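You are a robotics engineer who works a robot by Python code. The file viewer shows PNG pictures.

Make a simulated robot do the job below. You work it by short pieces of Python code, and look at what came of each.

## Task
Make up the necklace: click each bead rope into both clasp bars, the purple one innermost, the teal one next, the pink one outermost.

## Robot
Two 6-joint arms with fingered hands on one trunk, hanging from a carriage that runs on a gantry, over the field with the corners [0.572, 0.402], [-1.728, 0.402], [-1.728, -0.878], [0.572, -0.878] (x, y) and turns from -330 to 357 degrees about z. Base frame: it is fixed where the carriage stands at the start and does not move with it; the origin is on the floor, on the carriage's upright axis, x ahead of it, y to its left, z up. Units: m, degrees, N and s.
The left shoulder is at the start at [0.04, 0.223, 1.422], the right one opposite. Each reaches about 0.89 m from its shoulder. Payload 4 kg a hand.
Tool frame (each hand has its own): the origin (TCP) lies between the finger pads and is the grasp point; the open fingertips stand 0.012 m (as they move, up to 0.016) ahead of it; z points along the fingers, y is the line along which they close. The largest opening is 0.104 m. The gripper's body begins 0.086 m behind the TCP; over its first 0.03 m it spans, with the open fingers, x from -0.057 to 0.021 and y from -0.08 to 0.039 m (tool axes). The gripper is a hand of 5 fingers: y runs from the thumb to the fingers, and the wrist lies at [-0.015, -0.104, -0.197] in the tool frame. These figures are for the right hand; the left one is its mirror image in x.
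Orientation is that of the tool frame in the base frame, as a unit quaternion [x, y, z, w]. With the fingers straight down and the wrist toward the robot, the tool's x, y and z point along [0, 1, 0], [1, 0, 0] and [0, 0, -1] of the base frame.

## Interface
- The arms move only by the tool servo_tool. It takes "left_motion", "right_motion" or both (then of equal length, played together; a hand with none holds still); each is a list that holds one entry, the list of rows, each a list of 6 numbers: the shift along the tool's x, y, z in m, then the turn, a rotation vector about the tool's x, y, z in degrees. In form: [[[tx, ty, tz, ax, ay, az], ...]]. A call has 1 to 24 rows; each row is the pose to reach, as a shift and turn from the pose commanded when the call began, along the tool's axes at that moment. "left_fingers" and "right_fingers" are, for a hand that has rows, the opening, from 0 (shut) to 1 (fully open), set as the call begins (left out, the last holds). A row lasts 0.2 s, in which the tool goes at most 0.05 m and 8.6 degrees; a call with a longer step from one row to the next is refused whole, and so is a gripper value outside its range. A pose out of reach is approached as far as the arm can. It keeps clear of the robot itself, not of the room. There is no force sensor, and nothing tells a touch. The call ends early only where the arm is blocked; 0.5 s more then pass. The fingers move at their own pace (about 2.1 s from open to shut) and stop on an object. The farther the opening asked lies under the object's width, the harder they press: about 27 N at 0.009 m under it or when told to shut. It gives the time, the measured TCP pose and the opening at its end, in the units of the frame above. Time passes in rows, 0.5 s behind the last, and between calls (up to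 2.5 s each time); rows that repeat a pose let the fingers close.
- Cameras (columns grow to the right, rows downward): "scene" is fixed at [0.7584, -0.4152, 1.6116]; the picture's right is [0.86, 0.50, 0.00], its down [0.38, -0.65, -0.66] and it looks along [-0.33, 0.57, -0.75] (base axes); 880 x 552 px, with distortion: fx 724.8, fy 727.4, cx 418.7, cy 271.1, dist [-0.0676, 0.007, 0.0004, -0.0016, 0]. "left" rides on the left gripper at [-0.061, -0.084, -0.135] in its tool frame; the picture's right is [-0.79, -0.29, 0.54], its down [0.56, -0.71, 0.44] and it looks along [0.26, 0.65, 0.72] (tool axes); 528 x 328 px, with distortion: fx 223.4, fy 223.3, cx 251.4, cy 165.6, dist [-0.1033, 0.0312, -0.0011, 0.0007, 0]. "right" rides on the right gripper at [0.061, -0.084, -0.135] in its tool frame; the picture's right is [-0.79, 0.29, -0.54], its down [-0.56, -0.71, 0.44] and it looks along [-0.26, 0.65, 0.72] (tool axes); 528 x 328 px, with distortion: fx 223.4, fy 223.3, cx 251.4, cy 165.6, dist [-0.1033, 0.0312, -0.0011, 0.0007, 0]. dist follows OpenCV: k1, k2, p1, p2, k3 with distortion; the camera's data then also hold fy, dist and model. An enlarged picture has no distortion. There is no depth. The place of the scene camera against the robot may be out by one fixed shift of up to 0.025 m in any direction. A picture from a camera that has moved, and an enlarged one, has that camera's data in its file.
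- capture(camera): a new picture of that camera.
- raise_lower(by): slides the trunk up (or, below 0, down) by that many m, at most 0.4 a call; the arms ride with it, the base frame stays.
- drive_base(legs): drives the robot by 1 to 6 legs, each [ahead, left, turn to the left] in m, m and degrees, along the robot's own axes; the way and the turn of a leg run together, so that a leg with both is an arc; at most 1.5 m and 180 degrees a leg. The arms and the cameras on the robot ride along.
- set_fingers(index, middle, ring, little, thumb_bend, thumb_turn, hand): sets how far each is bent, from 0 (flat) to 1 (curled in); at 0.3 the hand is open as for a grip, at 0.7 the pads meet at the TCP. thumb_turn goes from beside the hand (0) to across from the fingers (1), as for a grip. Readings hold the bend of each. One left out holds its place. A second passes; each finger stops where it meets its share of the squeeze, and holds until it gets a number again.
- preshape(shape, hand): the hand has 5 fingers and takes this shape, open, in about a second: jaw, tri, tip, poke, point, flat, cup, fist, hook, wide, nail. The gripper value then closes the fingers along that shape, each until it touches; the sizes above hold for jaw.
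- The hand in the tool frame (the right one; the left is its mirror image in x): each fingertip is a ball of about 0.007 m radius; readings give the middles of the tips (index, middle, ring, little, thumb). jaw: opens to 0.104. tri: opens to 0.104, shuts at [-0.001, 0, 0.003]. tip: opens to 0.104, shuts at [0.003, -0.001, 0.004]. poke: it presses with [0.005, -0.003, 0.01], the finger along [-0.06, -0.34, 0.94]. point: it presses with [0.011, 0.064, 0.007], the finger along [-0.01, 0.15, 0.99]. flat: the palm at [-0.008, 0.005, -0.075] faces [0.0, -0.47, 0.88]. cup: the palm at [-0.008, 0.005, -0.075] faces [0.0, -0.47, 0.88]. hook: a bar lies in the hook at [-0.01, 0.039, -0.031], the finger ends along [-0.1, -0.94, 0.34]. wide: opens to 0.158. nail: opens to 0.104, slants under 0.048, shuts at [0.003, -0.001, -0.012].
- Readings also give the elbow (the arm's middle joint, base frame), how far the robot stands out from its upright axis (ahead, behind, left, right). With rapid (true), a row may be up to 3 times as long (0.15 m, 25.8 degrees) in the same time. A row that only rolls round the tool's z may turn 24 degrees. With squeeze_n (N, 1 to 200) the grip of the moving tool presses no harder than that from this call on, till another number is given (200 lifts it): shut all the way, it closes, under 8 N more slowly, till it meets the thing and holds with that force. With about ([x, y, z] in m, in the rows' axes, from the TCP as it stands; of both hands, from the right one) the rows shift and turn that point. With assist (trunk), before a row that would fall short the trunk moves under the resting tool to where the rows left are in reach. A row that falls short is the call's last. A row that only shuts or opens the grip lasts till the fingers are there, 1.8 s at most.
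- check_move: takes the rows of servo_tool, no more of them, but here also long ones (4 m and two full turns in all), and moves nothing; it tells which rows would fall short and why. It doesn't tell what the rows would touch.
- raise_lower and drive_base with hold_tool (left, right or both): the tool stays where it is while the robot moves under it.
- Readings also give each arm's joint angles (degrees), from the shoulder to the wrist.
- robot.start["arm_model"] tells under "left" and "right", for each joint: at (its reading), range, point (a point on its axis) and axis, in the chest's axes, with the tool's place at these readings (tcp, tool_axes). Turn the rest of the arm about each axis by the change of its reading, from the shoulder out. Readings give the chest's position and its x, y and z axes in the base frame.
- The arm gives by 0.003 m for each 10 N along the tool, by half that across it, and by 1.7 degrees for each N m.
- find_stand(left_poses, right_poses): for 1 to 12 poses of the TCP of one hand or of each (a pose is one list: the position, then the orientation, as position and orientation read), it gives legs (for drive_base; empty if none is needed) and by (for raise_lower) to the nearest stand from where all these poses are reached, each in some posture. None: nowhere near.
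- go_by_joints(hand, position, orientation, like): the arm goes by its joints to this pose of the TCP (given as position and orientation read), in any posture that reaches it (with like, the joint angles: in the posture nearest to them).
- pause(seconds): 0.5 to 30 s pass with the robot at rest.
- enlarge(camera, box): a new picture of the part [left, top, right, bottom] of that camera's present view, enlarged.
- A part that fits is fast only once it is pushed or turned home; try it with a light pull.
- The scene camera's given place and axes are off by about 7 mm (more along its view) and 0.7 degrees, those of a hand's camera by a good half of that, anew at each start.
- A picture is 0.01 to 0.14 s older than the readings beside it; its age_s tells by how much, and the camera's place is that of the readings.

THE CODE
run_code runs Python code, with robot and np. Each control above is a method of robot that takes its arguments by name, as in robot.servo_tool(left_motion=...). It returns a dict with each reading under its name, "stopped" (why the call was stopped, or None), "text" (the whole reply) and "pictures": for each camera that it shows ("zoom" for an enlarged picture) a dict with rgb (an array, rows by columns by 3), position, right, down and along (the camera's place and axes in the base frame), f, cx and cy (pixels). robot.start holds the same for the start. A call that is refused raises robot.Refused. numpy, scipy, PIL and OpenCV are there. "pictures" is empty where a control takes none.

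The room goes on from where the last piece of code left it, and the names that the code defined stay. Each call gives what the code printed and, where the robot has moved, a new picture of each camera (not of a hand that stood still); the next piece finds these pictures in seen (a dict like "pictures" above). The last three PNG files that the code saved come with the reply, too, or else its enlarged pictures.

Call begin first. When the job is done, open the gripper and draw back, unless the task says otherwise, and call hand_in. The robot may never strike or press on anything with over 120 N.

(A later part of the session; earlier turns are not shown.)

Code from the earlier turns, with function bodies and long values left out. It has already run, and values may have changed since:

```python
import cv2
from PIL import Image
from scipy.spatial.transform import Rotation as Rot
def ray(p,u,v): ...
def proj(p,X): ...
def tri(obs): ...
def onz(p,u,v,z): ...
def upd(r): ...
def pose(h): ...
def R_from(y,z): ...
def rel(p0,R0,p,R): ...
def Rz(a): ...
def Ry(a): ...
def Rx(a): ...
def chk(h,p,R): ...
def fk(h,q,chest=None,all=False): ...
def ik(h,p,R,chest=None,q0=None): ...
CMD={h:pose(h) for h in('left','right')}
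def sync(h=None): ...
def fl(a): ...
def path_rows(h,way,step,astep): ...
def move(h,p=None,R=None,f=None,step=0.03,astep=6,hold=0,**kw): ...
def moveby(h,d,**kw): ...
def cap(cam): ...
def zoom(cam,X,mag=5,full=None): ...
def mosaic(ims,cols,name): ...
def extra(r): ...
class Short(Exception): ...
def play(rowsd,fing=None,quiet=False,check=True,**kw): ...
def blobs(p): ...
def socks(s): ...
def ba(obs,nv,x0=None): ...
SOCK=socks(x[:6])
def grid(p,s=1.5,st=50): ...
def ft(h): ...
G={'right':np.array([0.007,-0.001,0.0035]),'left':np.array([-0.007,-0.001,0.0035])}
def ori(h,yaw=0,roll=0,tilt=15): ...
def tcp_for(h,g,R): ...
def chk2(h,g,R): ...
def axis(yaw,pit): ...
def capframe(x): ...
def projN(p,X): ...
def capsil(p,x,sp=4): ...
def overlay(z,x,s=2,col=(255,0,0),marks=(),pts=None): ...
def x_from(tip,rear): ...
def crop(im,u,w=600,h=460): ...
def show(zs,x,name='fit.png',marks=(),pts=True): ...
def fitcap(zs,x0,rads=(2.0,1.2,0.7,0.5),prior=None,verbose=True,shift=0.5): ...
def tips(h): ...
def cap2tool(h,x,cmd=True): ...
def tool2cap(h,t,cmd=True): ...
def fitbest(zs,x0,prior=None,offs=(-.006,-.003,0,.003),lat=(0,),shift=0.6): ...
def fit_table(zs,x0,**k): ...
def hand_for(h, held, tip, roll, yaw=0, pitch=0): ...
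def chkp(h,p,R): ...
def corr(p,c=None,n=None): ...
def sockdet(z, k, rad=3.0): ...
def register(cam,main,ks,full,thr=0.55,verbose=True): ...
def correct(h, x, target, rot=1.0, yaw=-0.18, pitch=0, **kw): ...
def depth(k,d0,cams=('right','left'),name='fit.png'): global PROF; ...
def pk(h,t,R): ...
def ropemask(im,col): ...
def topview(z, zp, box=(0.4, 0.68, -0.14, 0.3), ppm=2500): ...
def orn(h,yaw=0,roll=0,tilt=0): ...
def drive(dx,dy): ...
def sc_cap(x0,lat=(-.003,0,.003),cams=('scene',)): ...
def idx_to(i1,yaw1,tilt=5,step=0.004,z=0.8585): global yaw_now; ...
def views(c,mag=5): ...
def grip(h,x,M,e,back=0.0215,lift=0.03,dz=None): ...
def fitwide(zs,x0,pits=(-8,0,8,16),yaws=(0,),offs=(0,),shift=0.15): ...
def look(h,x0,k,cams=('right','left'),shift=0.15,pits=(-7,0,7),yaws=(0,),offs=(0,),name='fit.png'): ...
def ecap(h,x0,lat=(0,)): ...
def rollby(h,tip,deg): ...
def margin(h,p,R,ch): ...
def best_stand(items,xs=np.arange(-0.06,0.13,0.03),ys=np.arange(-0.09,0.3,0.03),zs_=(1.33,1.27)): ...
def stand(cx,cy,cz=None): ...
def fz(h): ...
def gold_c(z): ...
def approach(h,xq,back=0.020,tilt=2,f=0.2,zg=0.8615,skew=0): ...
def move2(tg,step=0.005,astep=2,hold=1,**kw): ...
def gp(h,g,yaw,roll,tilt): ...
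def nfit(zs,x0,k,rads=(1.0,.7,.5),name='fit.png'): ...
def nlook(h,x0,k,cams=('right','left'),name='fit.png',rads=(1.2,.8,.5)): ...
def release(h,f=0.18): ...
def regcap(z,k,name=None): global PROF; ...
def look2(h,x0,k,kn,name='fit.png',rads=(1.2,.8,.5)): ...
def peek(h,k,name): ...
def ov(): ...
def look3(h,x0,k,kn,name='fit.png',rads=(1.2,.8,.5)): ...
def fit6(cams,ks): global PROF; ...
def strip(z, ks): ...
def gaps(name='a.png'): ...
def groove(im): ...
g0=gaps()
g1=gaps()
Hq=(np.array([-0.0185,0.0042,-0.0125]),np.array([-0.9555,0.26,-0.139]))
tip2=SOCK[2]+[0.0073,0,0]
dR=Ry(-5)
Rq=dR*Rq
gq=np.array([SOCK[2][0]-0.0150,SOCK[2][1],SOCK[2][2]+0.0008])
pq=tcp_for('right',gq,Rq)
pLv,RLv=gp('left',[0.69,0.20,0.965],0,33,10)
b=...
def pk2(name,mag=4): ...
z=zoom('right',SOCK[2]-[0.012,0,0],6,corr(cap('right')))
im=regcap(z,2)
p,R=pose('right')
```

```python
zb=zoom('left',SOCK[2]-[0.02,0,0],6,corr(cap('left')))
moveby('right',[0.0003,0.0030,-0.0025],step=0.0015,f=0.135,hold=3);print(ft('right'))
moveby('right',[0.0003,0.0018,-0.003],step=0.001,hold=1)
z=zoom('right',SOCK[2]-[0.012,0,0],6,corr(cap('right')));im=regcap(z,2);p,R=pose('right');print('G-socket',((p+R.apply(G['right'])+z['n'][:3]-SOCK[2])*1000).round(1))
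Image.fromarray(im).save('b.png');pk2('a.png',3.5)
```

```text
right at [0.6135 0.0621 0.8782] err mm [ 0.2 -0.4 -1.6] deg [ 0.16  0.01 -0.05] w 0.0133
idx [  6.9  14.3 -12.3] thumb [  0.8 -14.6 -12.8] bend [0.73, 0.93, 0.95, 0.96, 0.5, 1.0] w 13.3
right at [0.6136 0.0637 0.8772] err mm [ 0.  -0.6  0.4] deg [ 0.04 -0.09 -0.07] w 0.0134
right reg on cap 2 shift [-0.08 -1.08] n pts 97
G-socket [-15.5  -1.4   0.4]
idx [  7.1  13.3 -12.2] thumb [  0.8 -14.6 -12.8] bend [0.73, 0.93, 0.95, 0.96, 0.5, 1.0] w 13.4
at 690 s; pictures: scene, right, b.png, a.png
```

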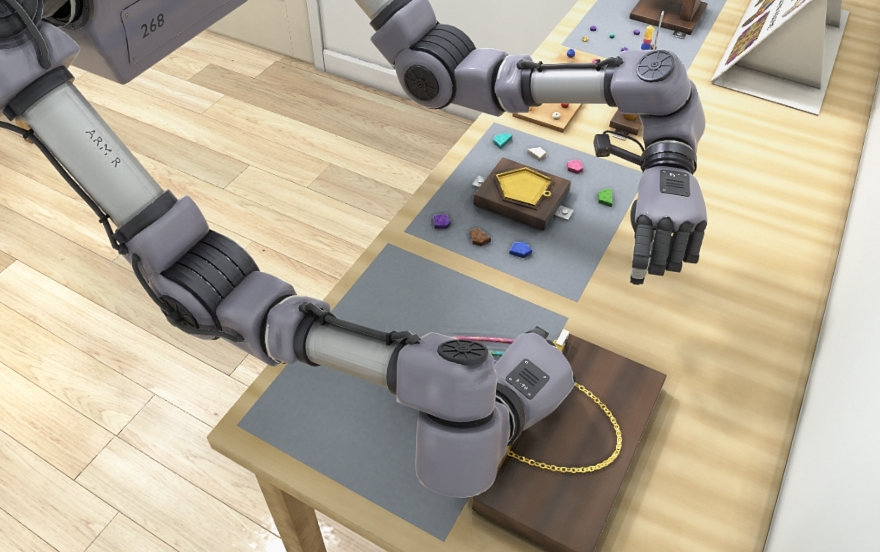

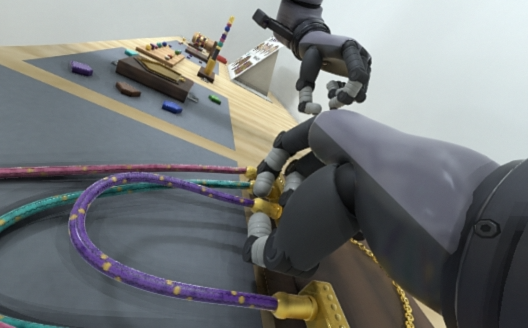

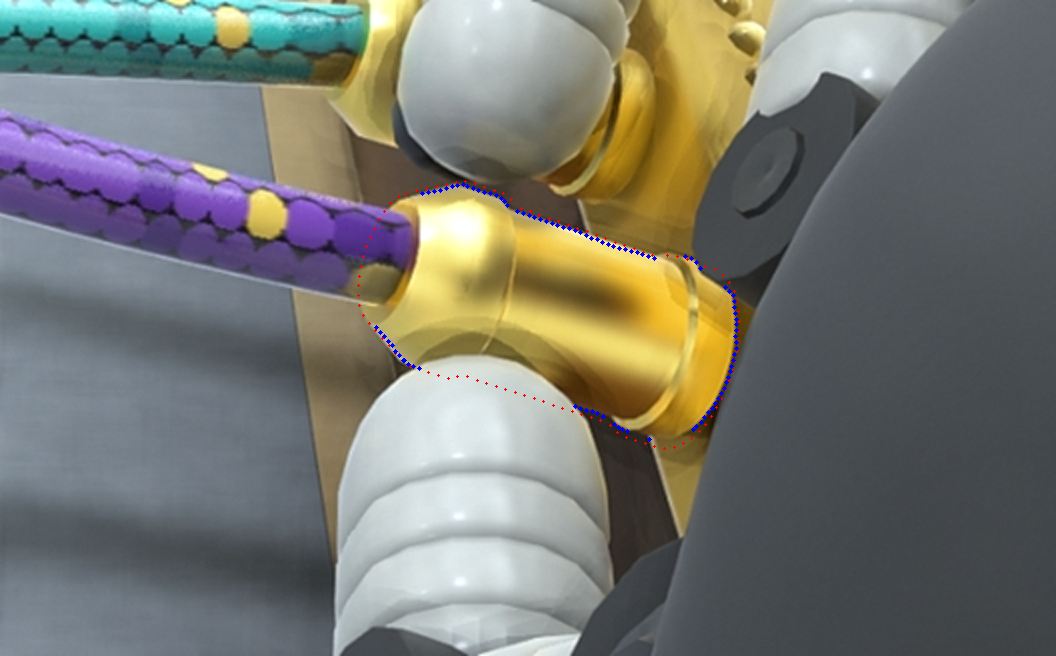

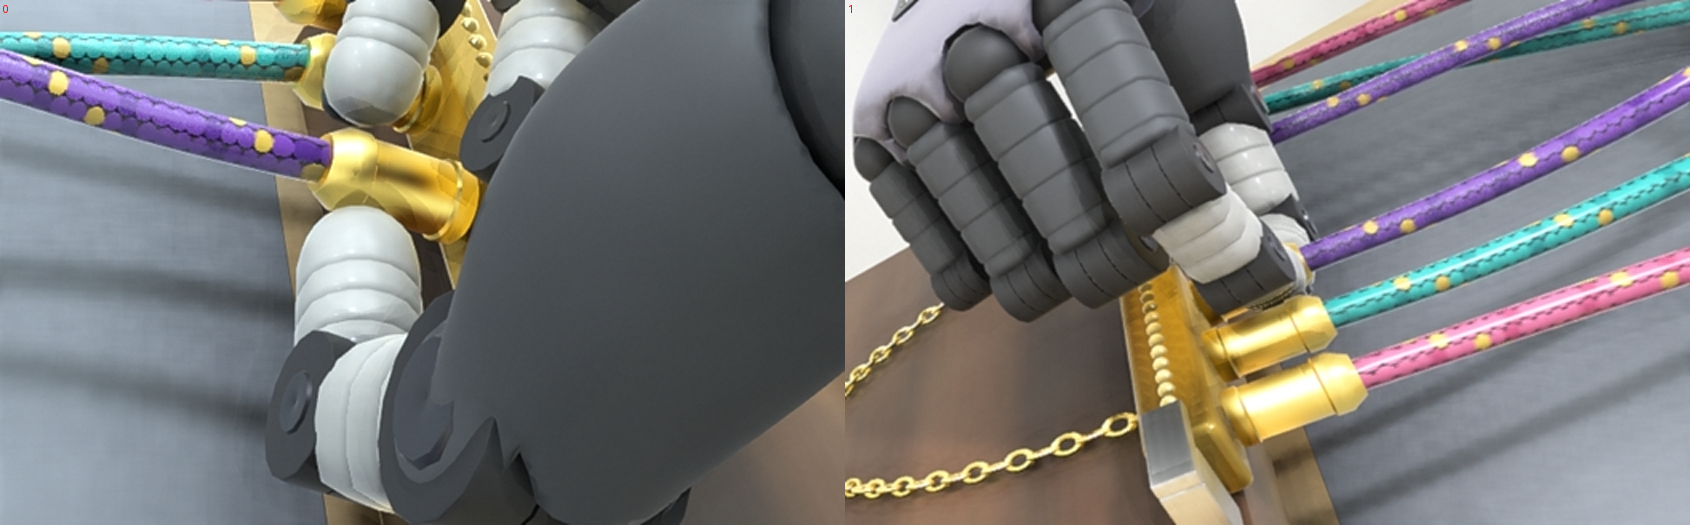

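```python
u,v=proj(corr(cap('left')),SOCK[1]-[0.025,0,0]);BOX=[int(u-44),int(v-30),int(u+44),int(v+25)]
def snap(): return upd(robot.enlarge(camera='left',box=BOX))['pictures']['zoom']['rgb']
s0=snap()
moveby('right',[0.0018,0.0008,0.0],step=0.001,hold=0,quiet=True)
move('right',f=0,hold=3,squeeze_n=5);move('right',f=0,hold=3,squeeze_n=18);print(ft('right'));s1=snap()
moveby('right',[0.003,0,0.0004],step=0.0008,hold=1);s2=snap();a=fz('right')
moveby('right',[0.0015,0,0.0002],step=0.0008,hold=1);s3=snap();b=fz('right');print(ft('right'))
mosaic([s0,s1,s2,s3,a['rgb'],b['rgb']],3,'a.png')
```

```text
right at [0.6154 0.0651 0.8761] err mm [ 0.   0.  -0.7] deg [ 0.16  0.01 -0.05] w 0.0073
right at [0.6152 0.0648 0.8759] err mm [-0.2 -0.3 -0.9] deg [ 0.04  0.05 -0.16] w 0.0061
idx [  7.    6.6 -12.7] thumb [  0.8 -12.  -13.8] bend [0.75, 1.0, 1.0, 1.0, 0.51, 1.0] w 6.1
right at [0.6165 0.0635 0.8756] err mm [-1.9 -1.6 -1.6] deg [ 0.15  0.03 -0.16] w 0.0061
right at [0.6164 0.0639 0.8754] err mm [-3.5 -1.2 -2. ] deg [ 0.15  0.03 -0.16] w 0.0062
idx [  7.    6.6 -12.7] thumb [  0.8 -12.  -13.8] bend [0.75, 1.0, 1.0, 1.0, 0.51, 1.0] w 6.2
at 695 s; pictures: scene, right, a.png
```

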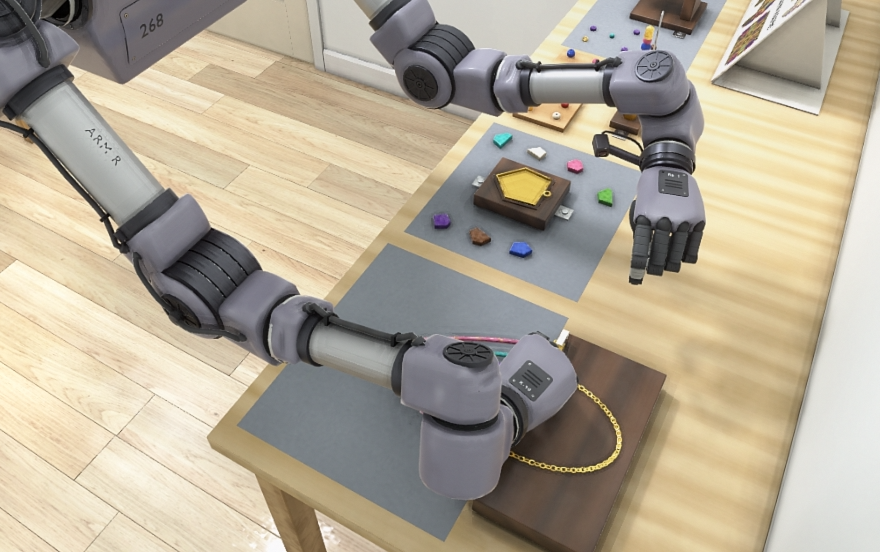

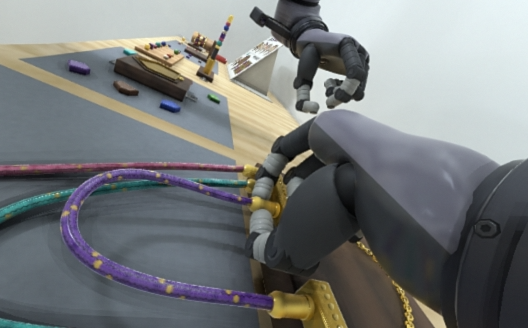

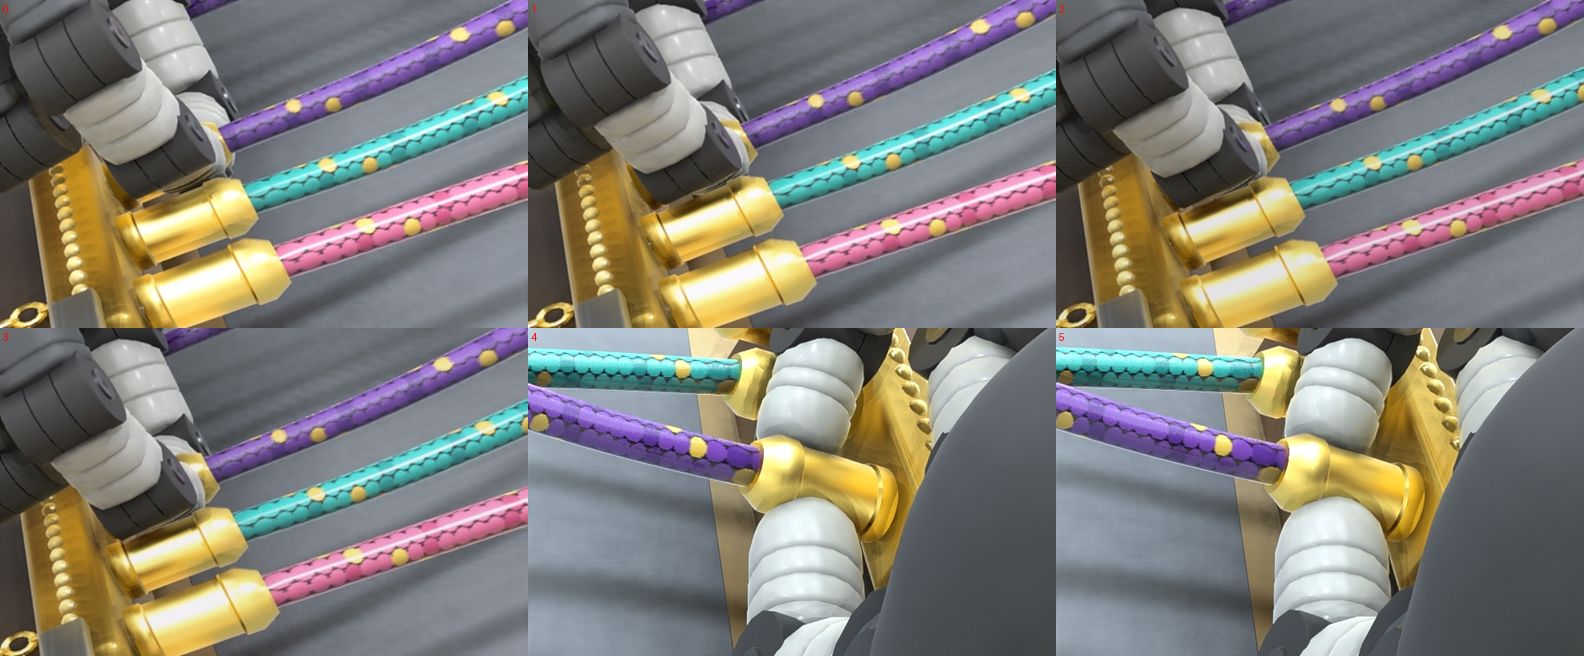

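```python
moveby('right',[-0.0035,0,-0.0004],step=0.001,hold=1);s4=snap()
move('right',f=0.135,hold=4,squeeze_n=5);print(ft('right'));s5=snap()
p,R=CMD['right'];move('right',p+R.apply([0,-0.001,-0.005]),step=0.0012,hold=0,quiet=True)
p,R=CMD['right'];move('right',p+R.apply([0,-0.001,-0.016])+[-0.002,0,0],step=0.002,hold=1,f=0.18,quiet=True);s6=snap()
moveby('right',[0,-0.01,0.05],step=0.01,quiet=True)
move2({'left':gp('left',[0.722,0.17,0.99],0,30,10),'right':gp('right',[0.70,-0.06,1.0],0,32,10)},step=0.012,astep=3,quiet=True)
stand(0.05,0.05)
move('right',*gp('right',[0.733,-0.10,1.0],0,32,10),step=0.012,hold=1,quiet=True)
for h in ('left','right'):
    c=corr(cap(h))['position'];moveby(h,[0.6255-c[0],0,0],step=0.01,hold=1,quiet=True)
g2=gaps();print([groove(i) for i in g1]);print([groove(i) for i in g2])
mosaic([i[:,280:] for i in g1]+[i[:,280:] for i in g2],6,'a.png');mosaic([s3,s4,s5,s6],2,'b.png')
```

```text
right at [0.6159 0.0648 0.8753] err mm [-0.5 -0.3 -1.7] deg [ 0.15  0.03 -0.16] w 0.0057
right at [0.6159 0.0637 0.8775] err mm [-0.5 -1.4  0.5] deg [ 0.16  0.01 -0.05] w 0.0136
idx [  7.2  12.4 -11.6] thumb [ -0.5 -14.4 -12.5] bend [0.73, 0.95, 0.97, 0.98, 0.5, 1.0] w 13.6
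[] [0.0478, 0.0506, 1.2809] [43.5, 5.0, 0.0, 70.1, 69.6, -84.7, -63.3] [47.9, 6.1, 0.0, 61.3, 69.2, -83.9, -68.1] {'left': array([0.8, 1. , 0.4]), 'right': array([-1.4,  1.1, -1.5])}
left reg on cap 1 shift [0.05 1.61] n pts 109
right reg on cap 4 shift [ 1.77 -0.92] n pts 95
[np.float64(17.46), np.float64(17.08), np.float64(17.67), np.float64(17.26), np.float64(16.94), np.float64(16.74)]
[np.float64(17.35), np.float64(17.26), np.float64(16.78), np.float64(17.29), np.float64(16.9), np.float64(16.82)]
at 712 s; pictures: scene, right, left, a.png, b.png
```

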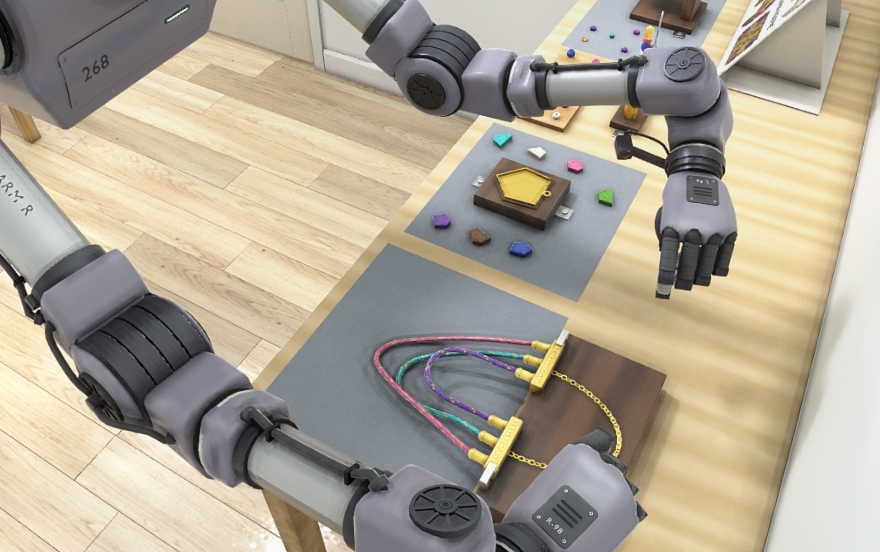

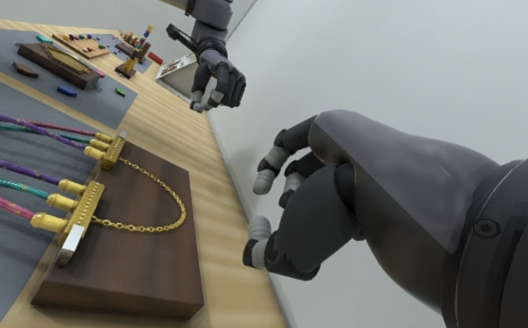

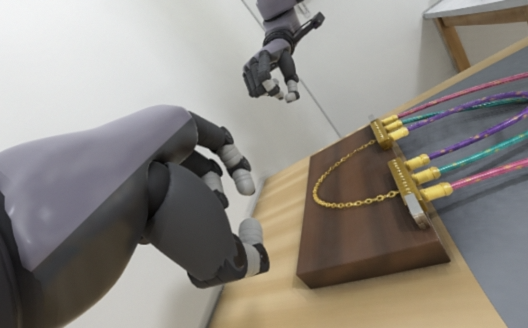

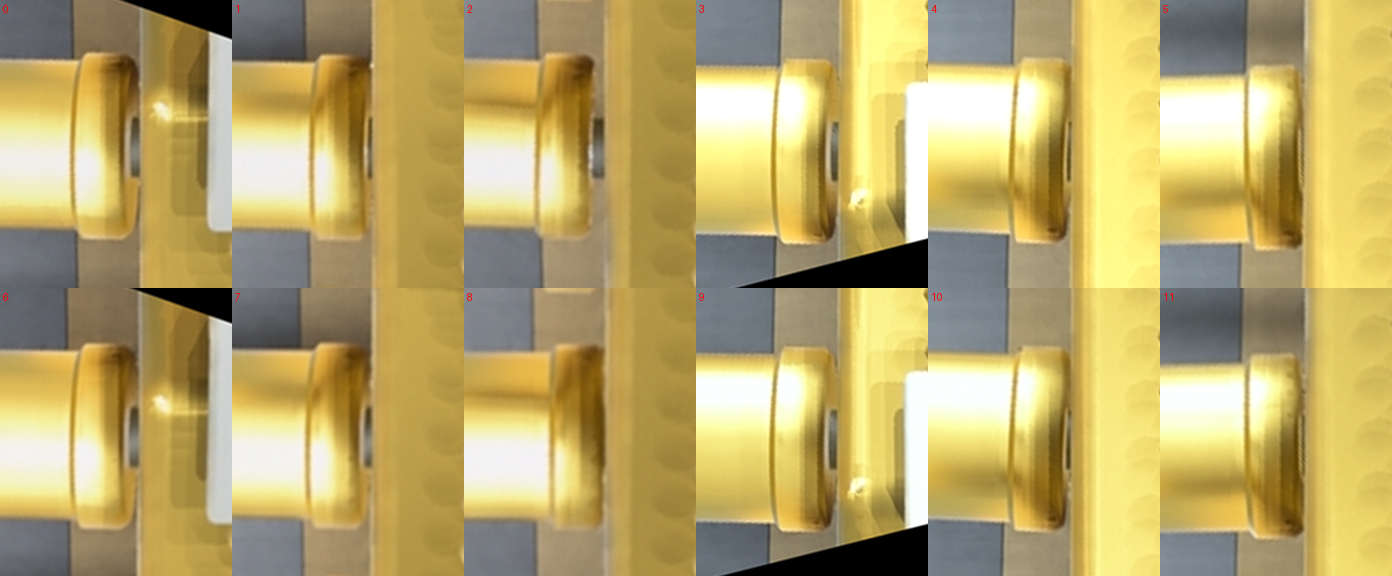

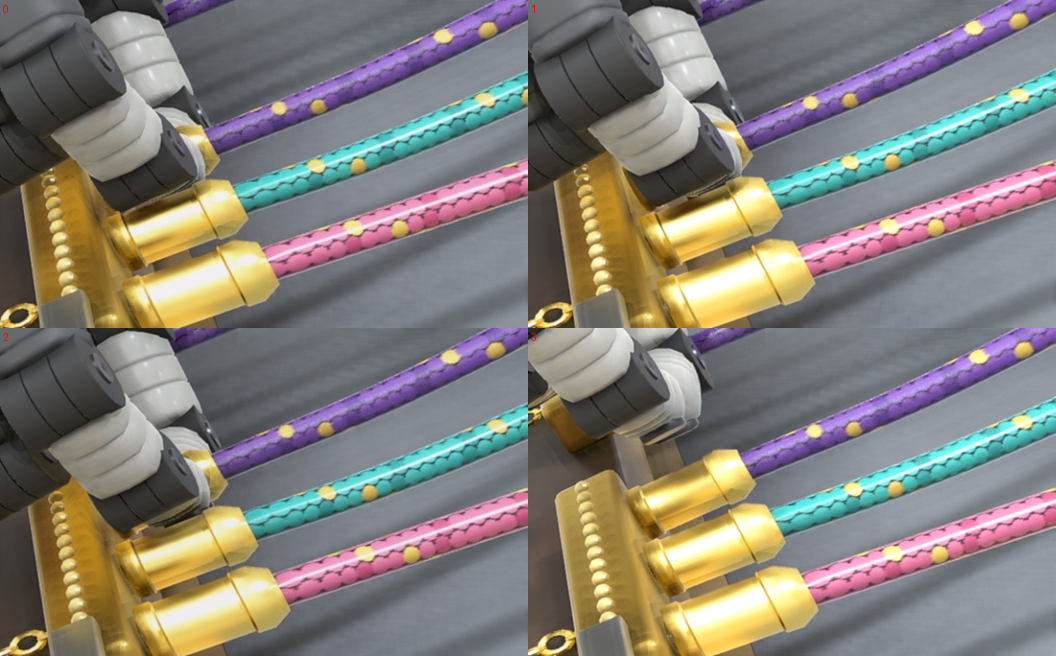

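```python
def above(h,k,roll=35):
    s=1 if h=='right' else -1
    H=(Hq[0]*[s,1,1],Hq[1]*[s,1,1]);_,R=hand_for(h,H,SOCK[k],roll);R=Ry(-5)*R
    p=tcp_for(h,SOCK[k]+[-0.0150,0,0.0008],R)
    move(h,p+[0,-s*0.015,0.06],R,step=0.012,astep=3,quiet=True,f=0.17,squeeze_n=5)
    move(h,p+R.apply([0,-0.002,-0.018]),R,step=0.006,quiet=True)
    move(h,p+R.apply([0,-0.002,-0.007]),R,step=0.003,hold=1)
    return goff(h,k)
def goff(h,k):
    z=zoom(h,SOCK[k]-[0.012,0,0],6,corr(cap(h)));im=regcap(z,k);p,R=pose(h);e=p+R.apply(G[h])+z['n'][:3]-SOCK[k];print('G-socket',(e*1000).round(1),ft(h))
    o='left' if h=='right' else 'right';z2=zoom(o,SOCK[k]+[-0.008,0,0.008],5,corr(cap(o)))
    mosaic([cv2.resize(im,None,fx=.8,fy=.8),cv2.resize(z2['rgb'],None,fx=1.6,fy=1.6)],2,'a.png');return e
move('left',*gp('left',[0.68,0.14,0.955],0,35,10),step=0.012,quiet=True)
e=above('right',5)
```

```text
right at [ 0.6152 -0.0611  0.8812] err mm [ 1.1 -1.3 -1.4] deg [ 0.14 -0.2   0.11] w 0.0173
right reg on cap 5 shift [-1.05 -0.41] n pts 73
G-socket [-12.8  -7.3   4.2] idx [  6.4  14.4 -11.9] thumb [ -0.4 -17.3 -12.5] bend [0.72, 0.93, 0.95, 0.96, 0.5, 1.0] w 17.3
at 719 s; pictures: scene, right, left, a.png
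```

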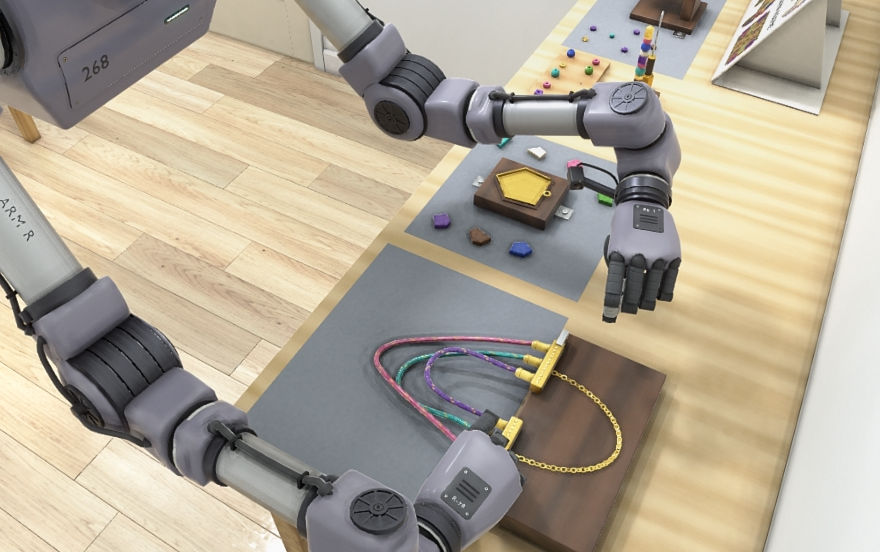

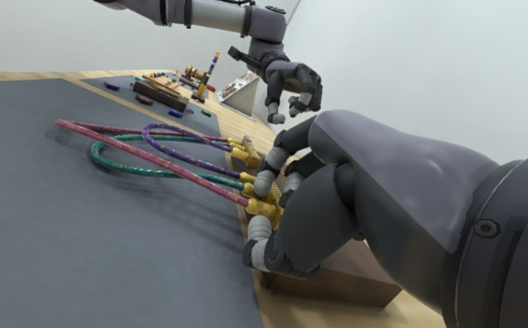

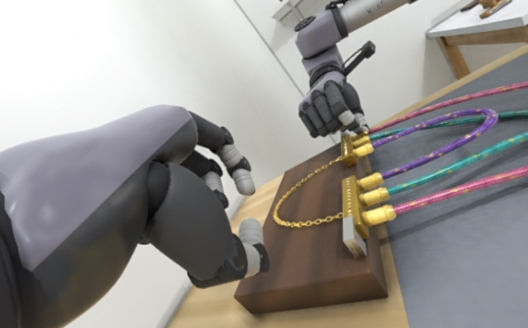

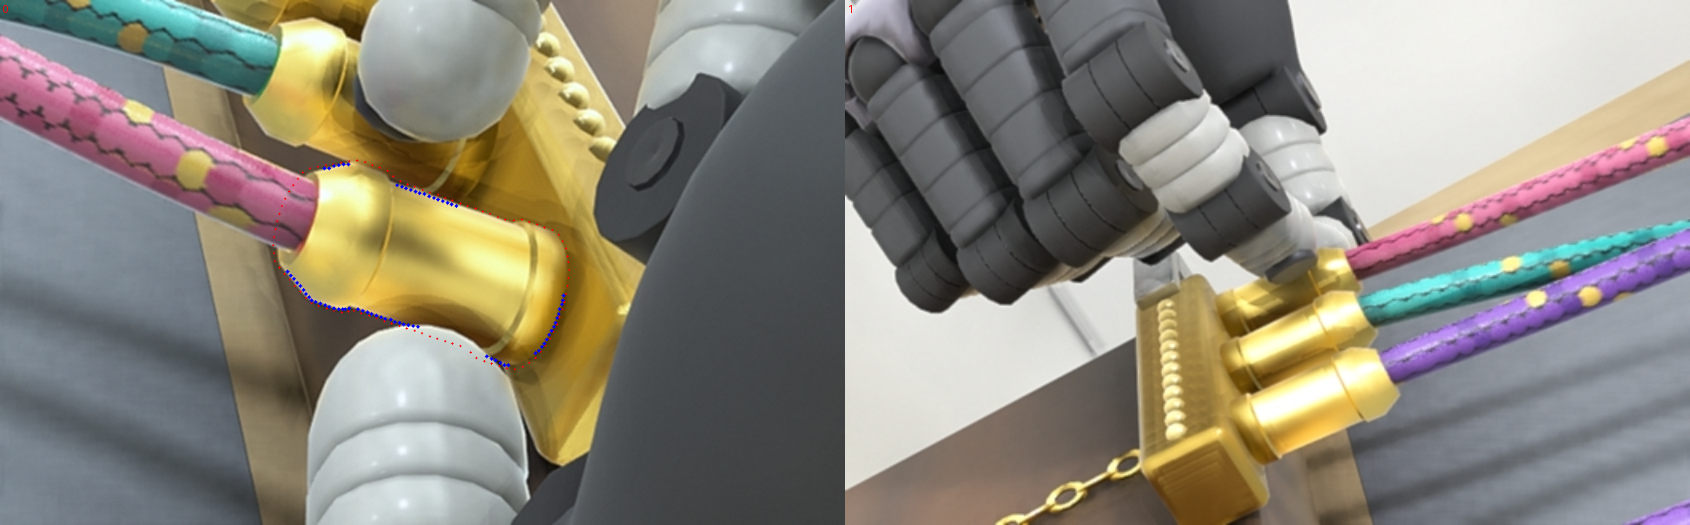

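```python
def settle(h,k,e,tg=(-0.0145,0.0005,0.0007)):
    s=1 if h=='right' else -1;d=np.array([tg[0],-s*tg[1],tg[2]])-e
    moveby(h,d*[1,0.6,0.45],step=0.0015,f=0.135,hold=3,quiet=True)
    moveby(h,d*[0,0.4,0.55],step=0.001,hold=1)
    return goff(h,k)
def press(h,k):
    move(h,f=0,hold=3,squeeze_n=5,quiet=True);move(h,f=0,hold=3,squeeze_n=18,quiet=True);print(ft(h));peek(h,k,'b.png')
    moveby(h,[0.003,0,0.0006],step=0.0008,hold=1)
    moveby(h,[0.0015,0,0.0003],step=0.0008,hold=1);peek(h,k,'c.png')
e=settle('right',5,e)
if abs(e[1])<0.002 and abs(e[2]-0.0005)<0.002: press('right',5)
```

```text
right at [ 0.6128 -0.0534  0.8803] err mm [ 0.4 -0.4  1.3] deg [ 0.13 -0.16  0.01] w 0.0135
right reg on cap 5 shift [-0.65  0.26] n pts 67
G-socket [-15.8   0.8   3.7] idx [  7.   12.6 -12. ] thumb [ -0.2 -15.  -13.3] bend [0.73, 0.93, 0.95, 0.96, 0.5, 1.0] w 13.5
at 722 s; pictures: scene, right, a.png
```

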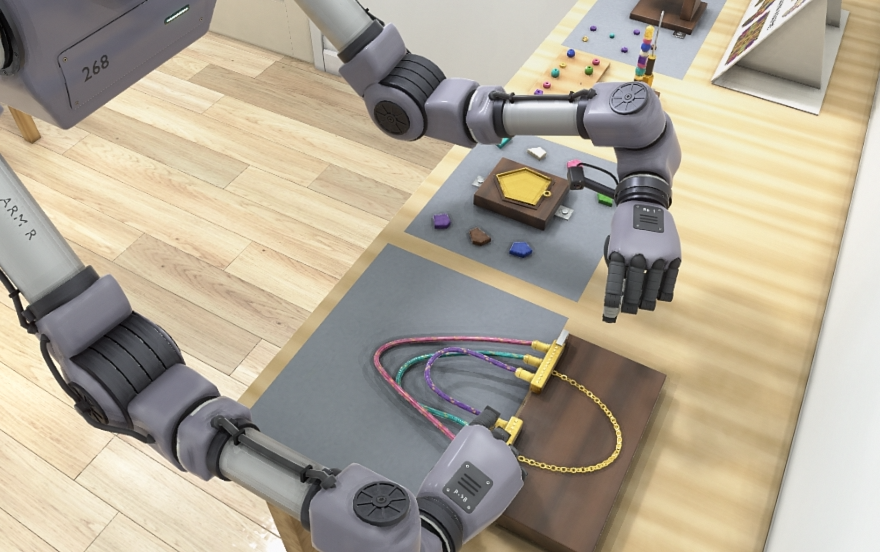

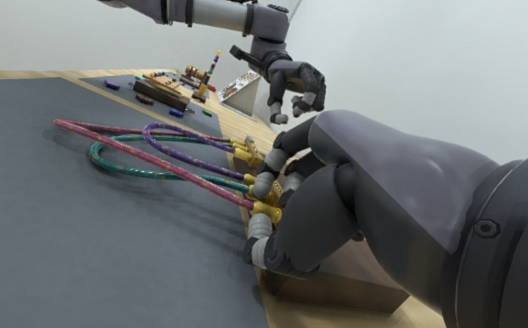

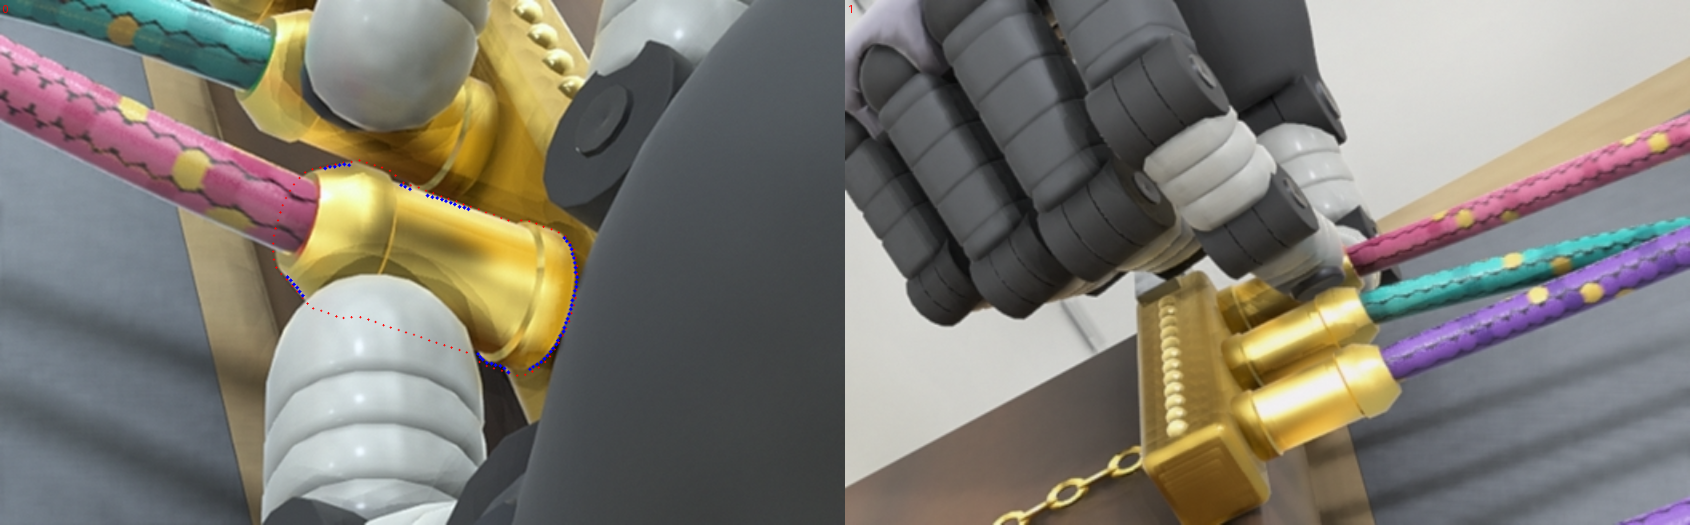

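```python
moveby('right',[0.0015,-0.0011,-0.0019],step=0.001,hold=1)
e=goff('right',5)
if abs(e[1])<0.002 and abs(e[2]-0.0005)<0.002: press('right',5)
```

```text
right at [ 0.6138 -0.0533  0.8796] err mm [-0.1  0.8  2.5] deg [-0.24 -0.25  0.  ] w 0.014
right reg on cap 5 shift [-0.78 -0.64] n pts 74
G-socket [-14.4   0.4   2.4] idx [  7.   12.6 -12. ] thumb [ -0.2 -15.  -13.3] bend [0.73, 0.93, 0.95, 0.96, 0.5, 1.0] w 14.0
idx [  5.8   5.5 -11.3] thumb [  0.1 -13.2 -13.3] bend [0.75, 1.0, 1.0, 1.0, 0.5, 1.0] w 4.0
idx [  5.8   5.5 -11.3] thumb [  0.1 -13.2 -13.3] bend [0.75, 1.0, 1.0, 1.0, 0.5, 1.0] w 4.0
right at [ 0.614  -0.0549  0.8792] err mm [-2.9 -0.8  1.5] deg [-0.21  0.11 -0.  ] w 0.004
right at [ 0.6144 -0.0549  0.8793] err mm [-4.  -0.8  1.3] deg [-0.21  0.11 -0.  ] w 0.004
idx [  5.8   5.5 -11.3] thumb [  0.7 -13.5 -13.7] bend [0.75, 1.0, 1.0, 1.0, 0.5, 1.0] w 4.0
at 727 s; pictures: scene, right, a.png, b.png, c.png
```

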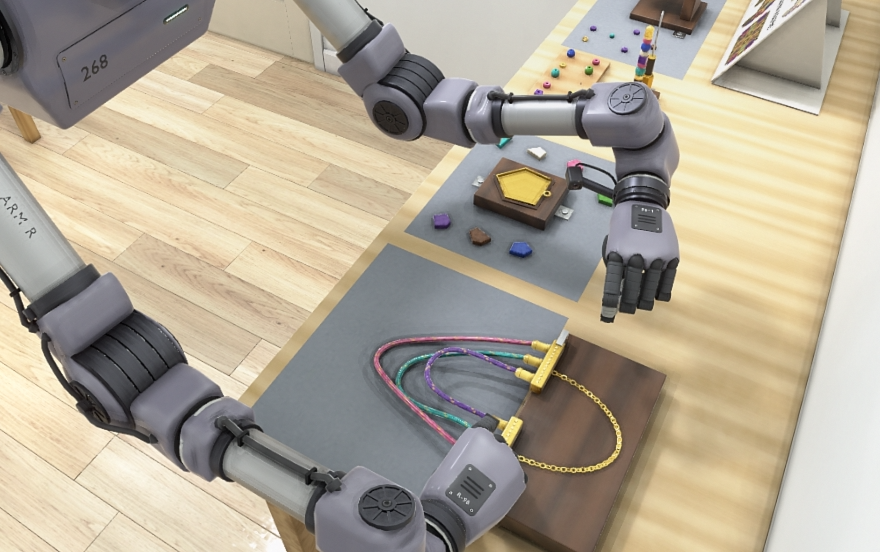

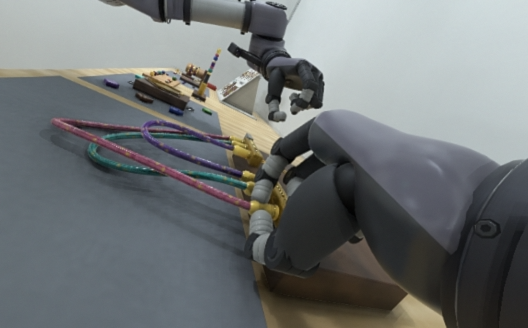

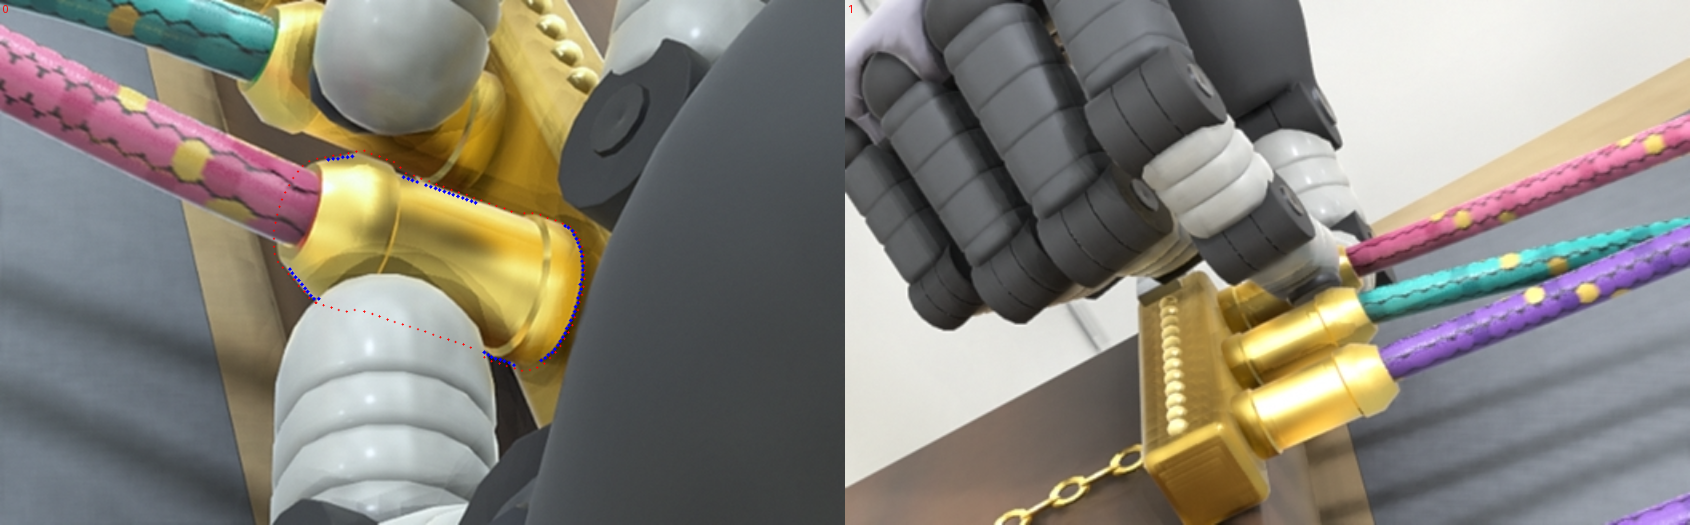

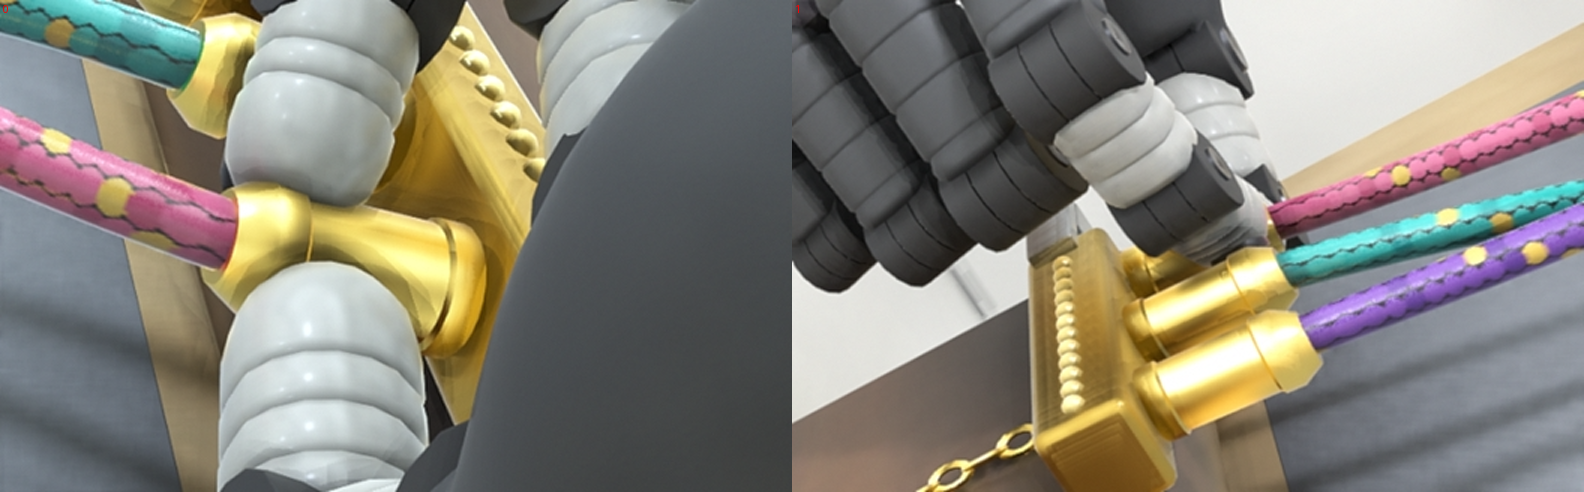

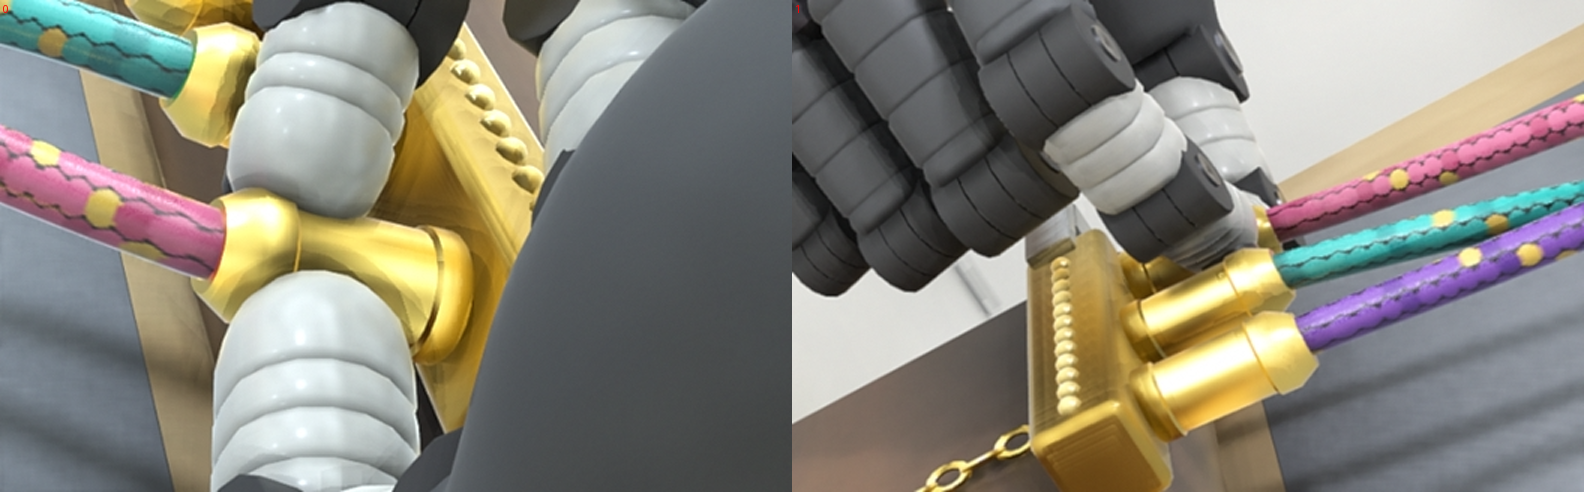

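```python
u,v=proj(corr(cap('left')),SOCK[4]-[0.022,0,0]);BOX=[int(u-44),int(v-30),int(u+44),int(v+25)]
s0=snap()
moveby('right',[0,-0.0003,0.0012],step=0.0006,hold=1);s1=snap()
moveby('right',[0,-0.0002,0.0012],step=0.0006,hold=1);s2=snap();print(ft('right'))
mosaic([cv2.resize(s,None,fx=1.5,fy=1.5,interpolation=cv2.INTER_CUBIC) for s in (s0,s1,s2,fz('right')['rgb'])],2,'a.png')
```

```text
right at [ 0.6145 -0.0548  0.8793] err mm [-3.9 -0.4  0.1] deg [-0.21  0.11 -0.  ] w 0.004
right at [ 0.6159 -0.0549  0.8798] err mm [-2.5 -0.3 -0.6] deg [-0.23  0.04 -0.15] w 0.0035
idx [  5.8   5.5 -11.3] thumb [  0.7 -13.5 -13.7] bend [0.75, 1.0, 1.0, 1.0, 0.5, 1.0] w 3.5
at 729 s; pictures: scene, a.png
```

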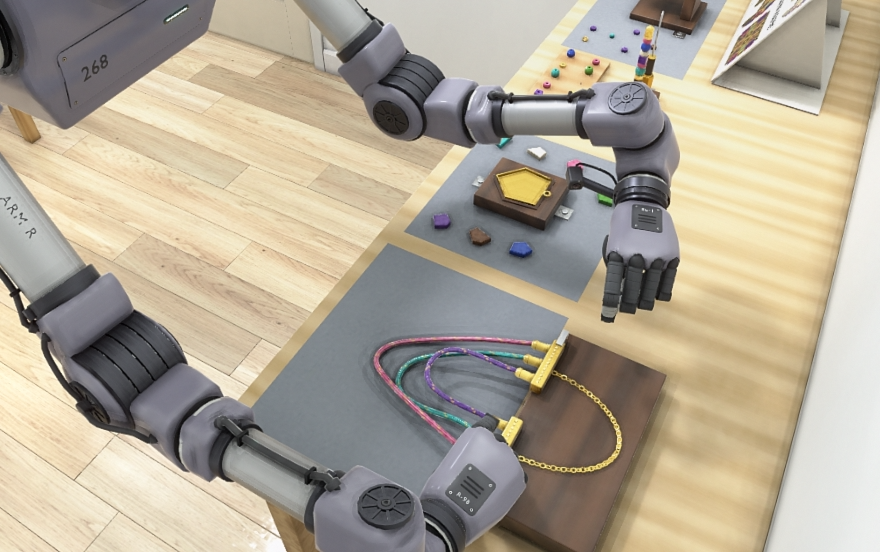

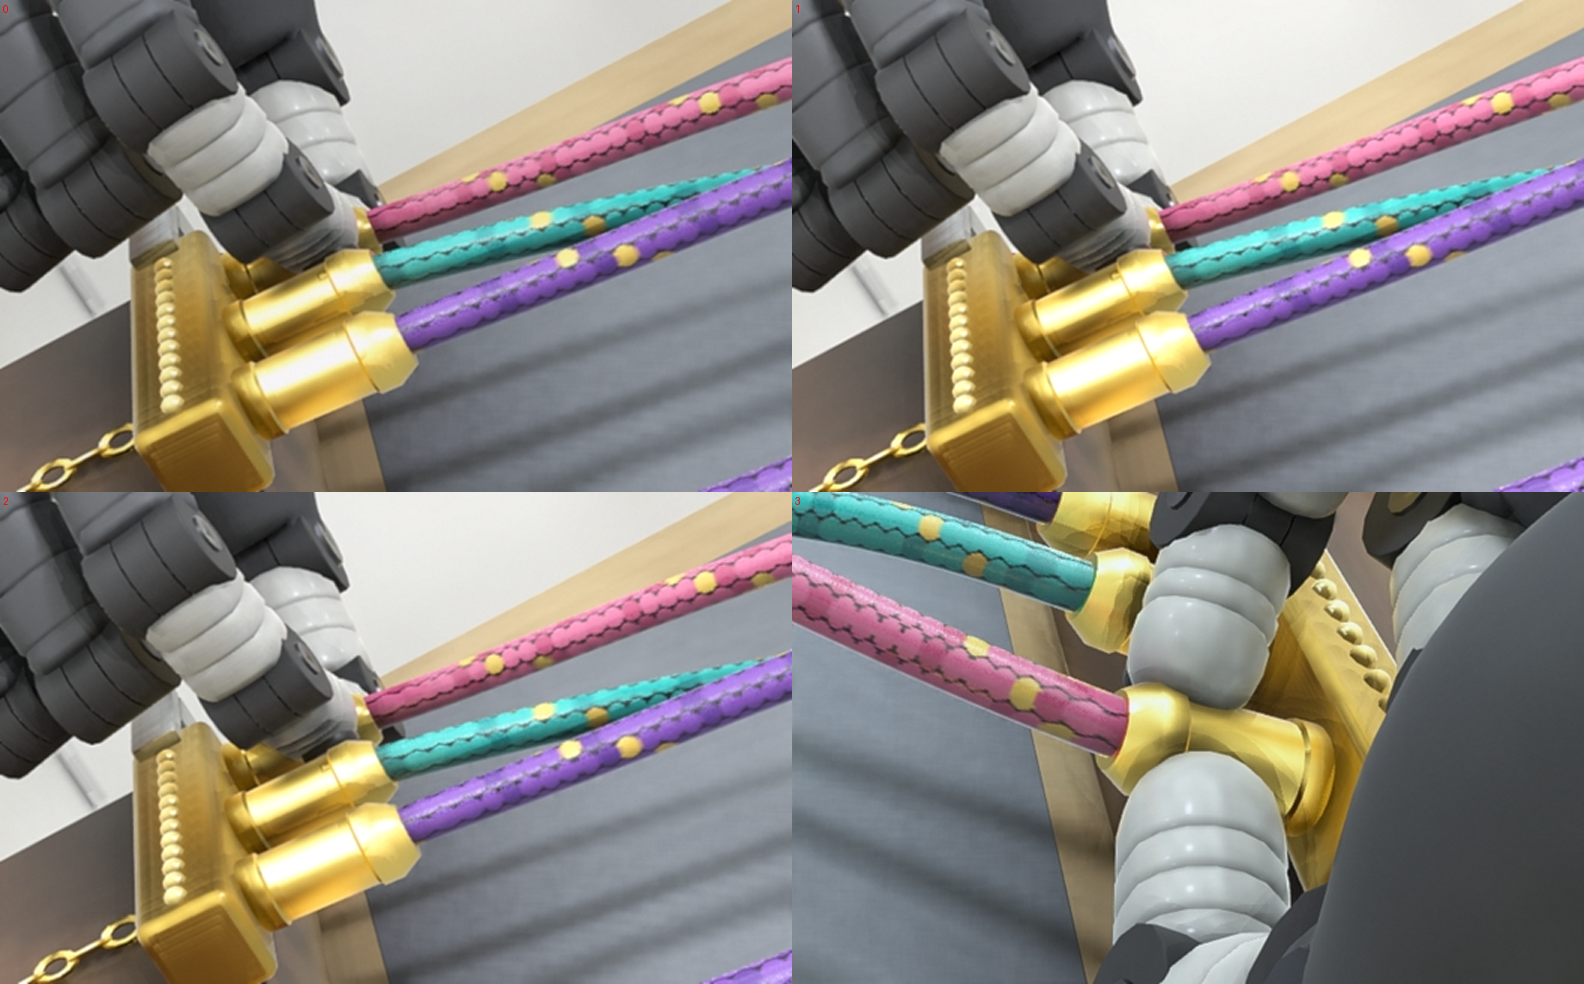

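```python
moveby('right',[0.0012,0,0],step=0.0006,hold=1)
def letgo(h):
    s=1 if h=='right' else -1
    moveby(h,[-0.003,0,0],step=0.001,hold=1)
    move(h,f=0.135,hold=4,squeeze_n=5,quiet=True)
    p,R=CMD[h];move(h,p+R.apply([0,0,-0.005]),step=0.0012,hold=0,quiet=True)
    p,R=CMD[h];move(h,p+R.apply([0,-0.001,-0.016])+[-0.002,0,0],step=0.002,hold=1,f=0.18,quiet=True)
    moveby(h,[0,-s*0.01,0.045],step=0.01,quiet=True)
letgo('right')
move('right',*gp('right',[0.69,-0.07,0.96],0,35,10),step=0.012,quiet=True)
e=above('left',0)
```

```text
right at [ 0.6161 -0.0549  0.88  ] err mm [-3.5 -0.3 -0.4] deg [-0.2   0.22  0.03] w 0.0035
right at [ 0.6157 -0.055   0.8802] err mm [-0.9 -0.4 -0.2] deg [-0.21  0.11 -0.  ] w 0.0034
left at [0.6135 0.1027 0.8826] err mm [-1.1 -1.3  0. ] deg [-0.01 -0.08  0.2 ] w 0.0183
left reg on cap 0 shift [ 0.49 -0.68] n pts 83
G-socket [-15.5   4.8   5.2] idx [ -6.5  14.7 -11.7] thumb [ -1.6 -17.8 -12.8] bend [0.72, 0.93, 0.95, 0.96, 0.5, 1.0] w 18.3
at 745 s; pictures: scene, right, left, a.png
```

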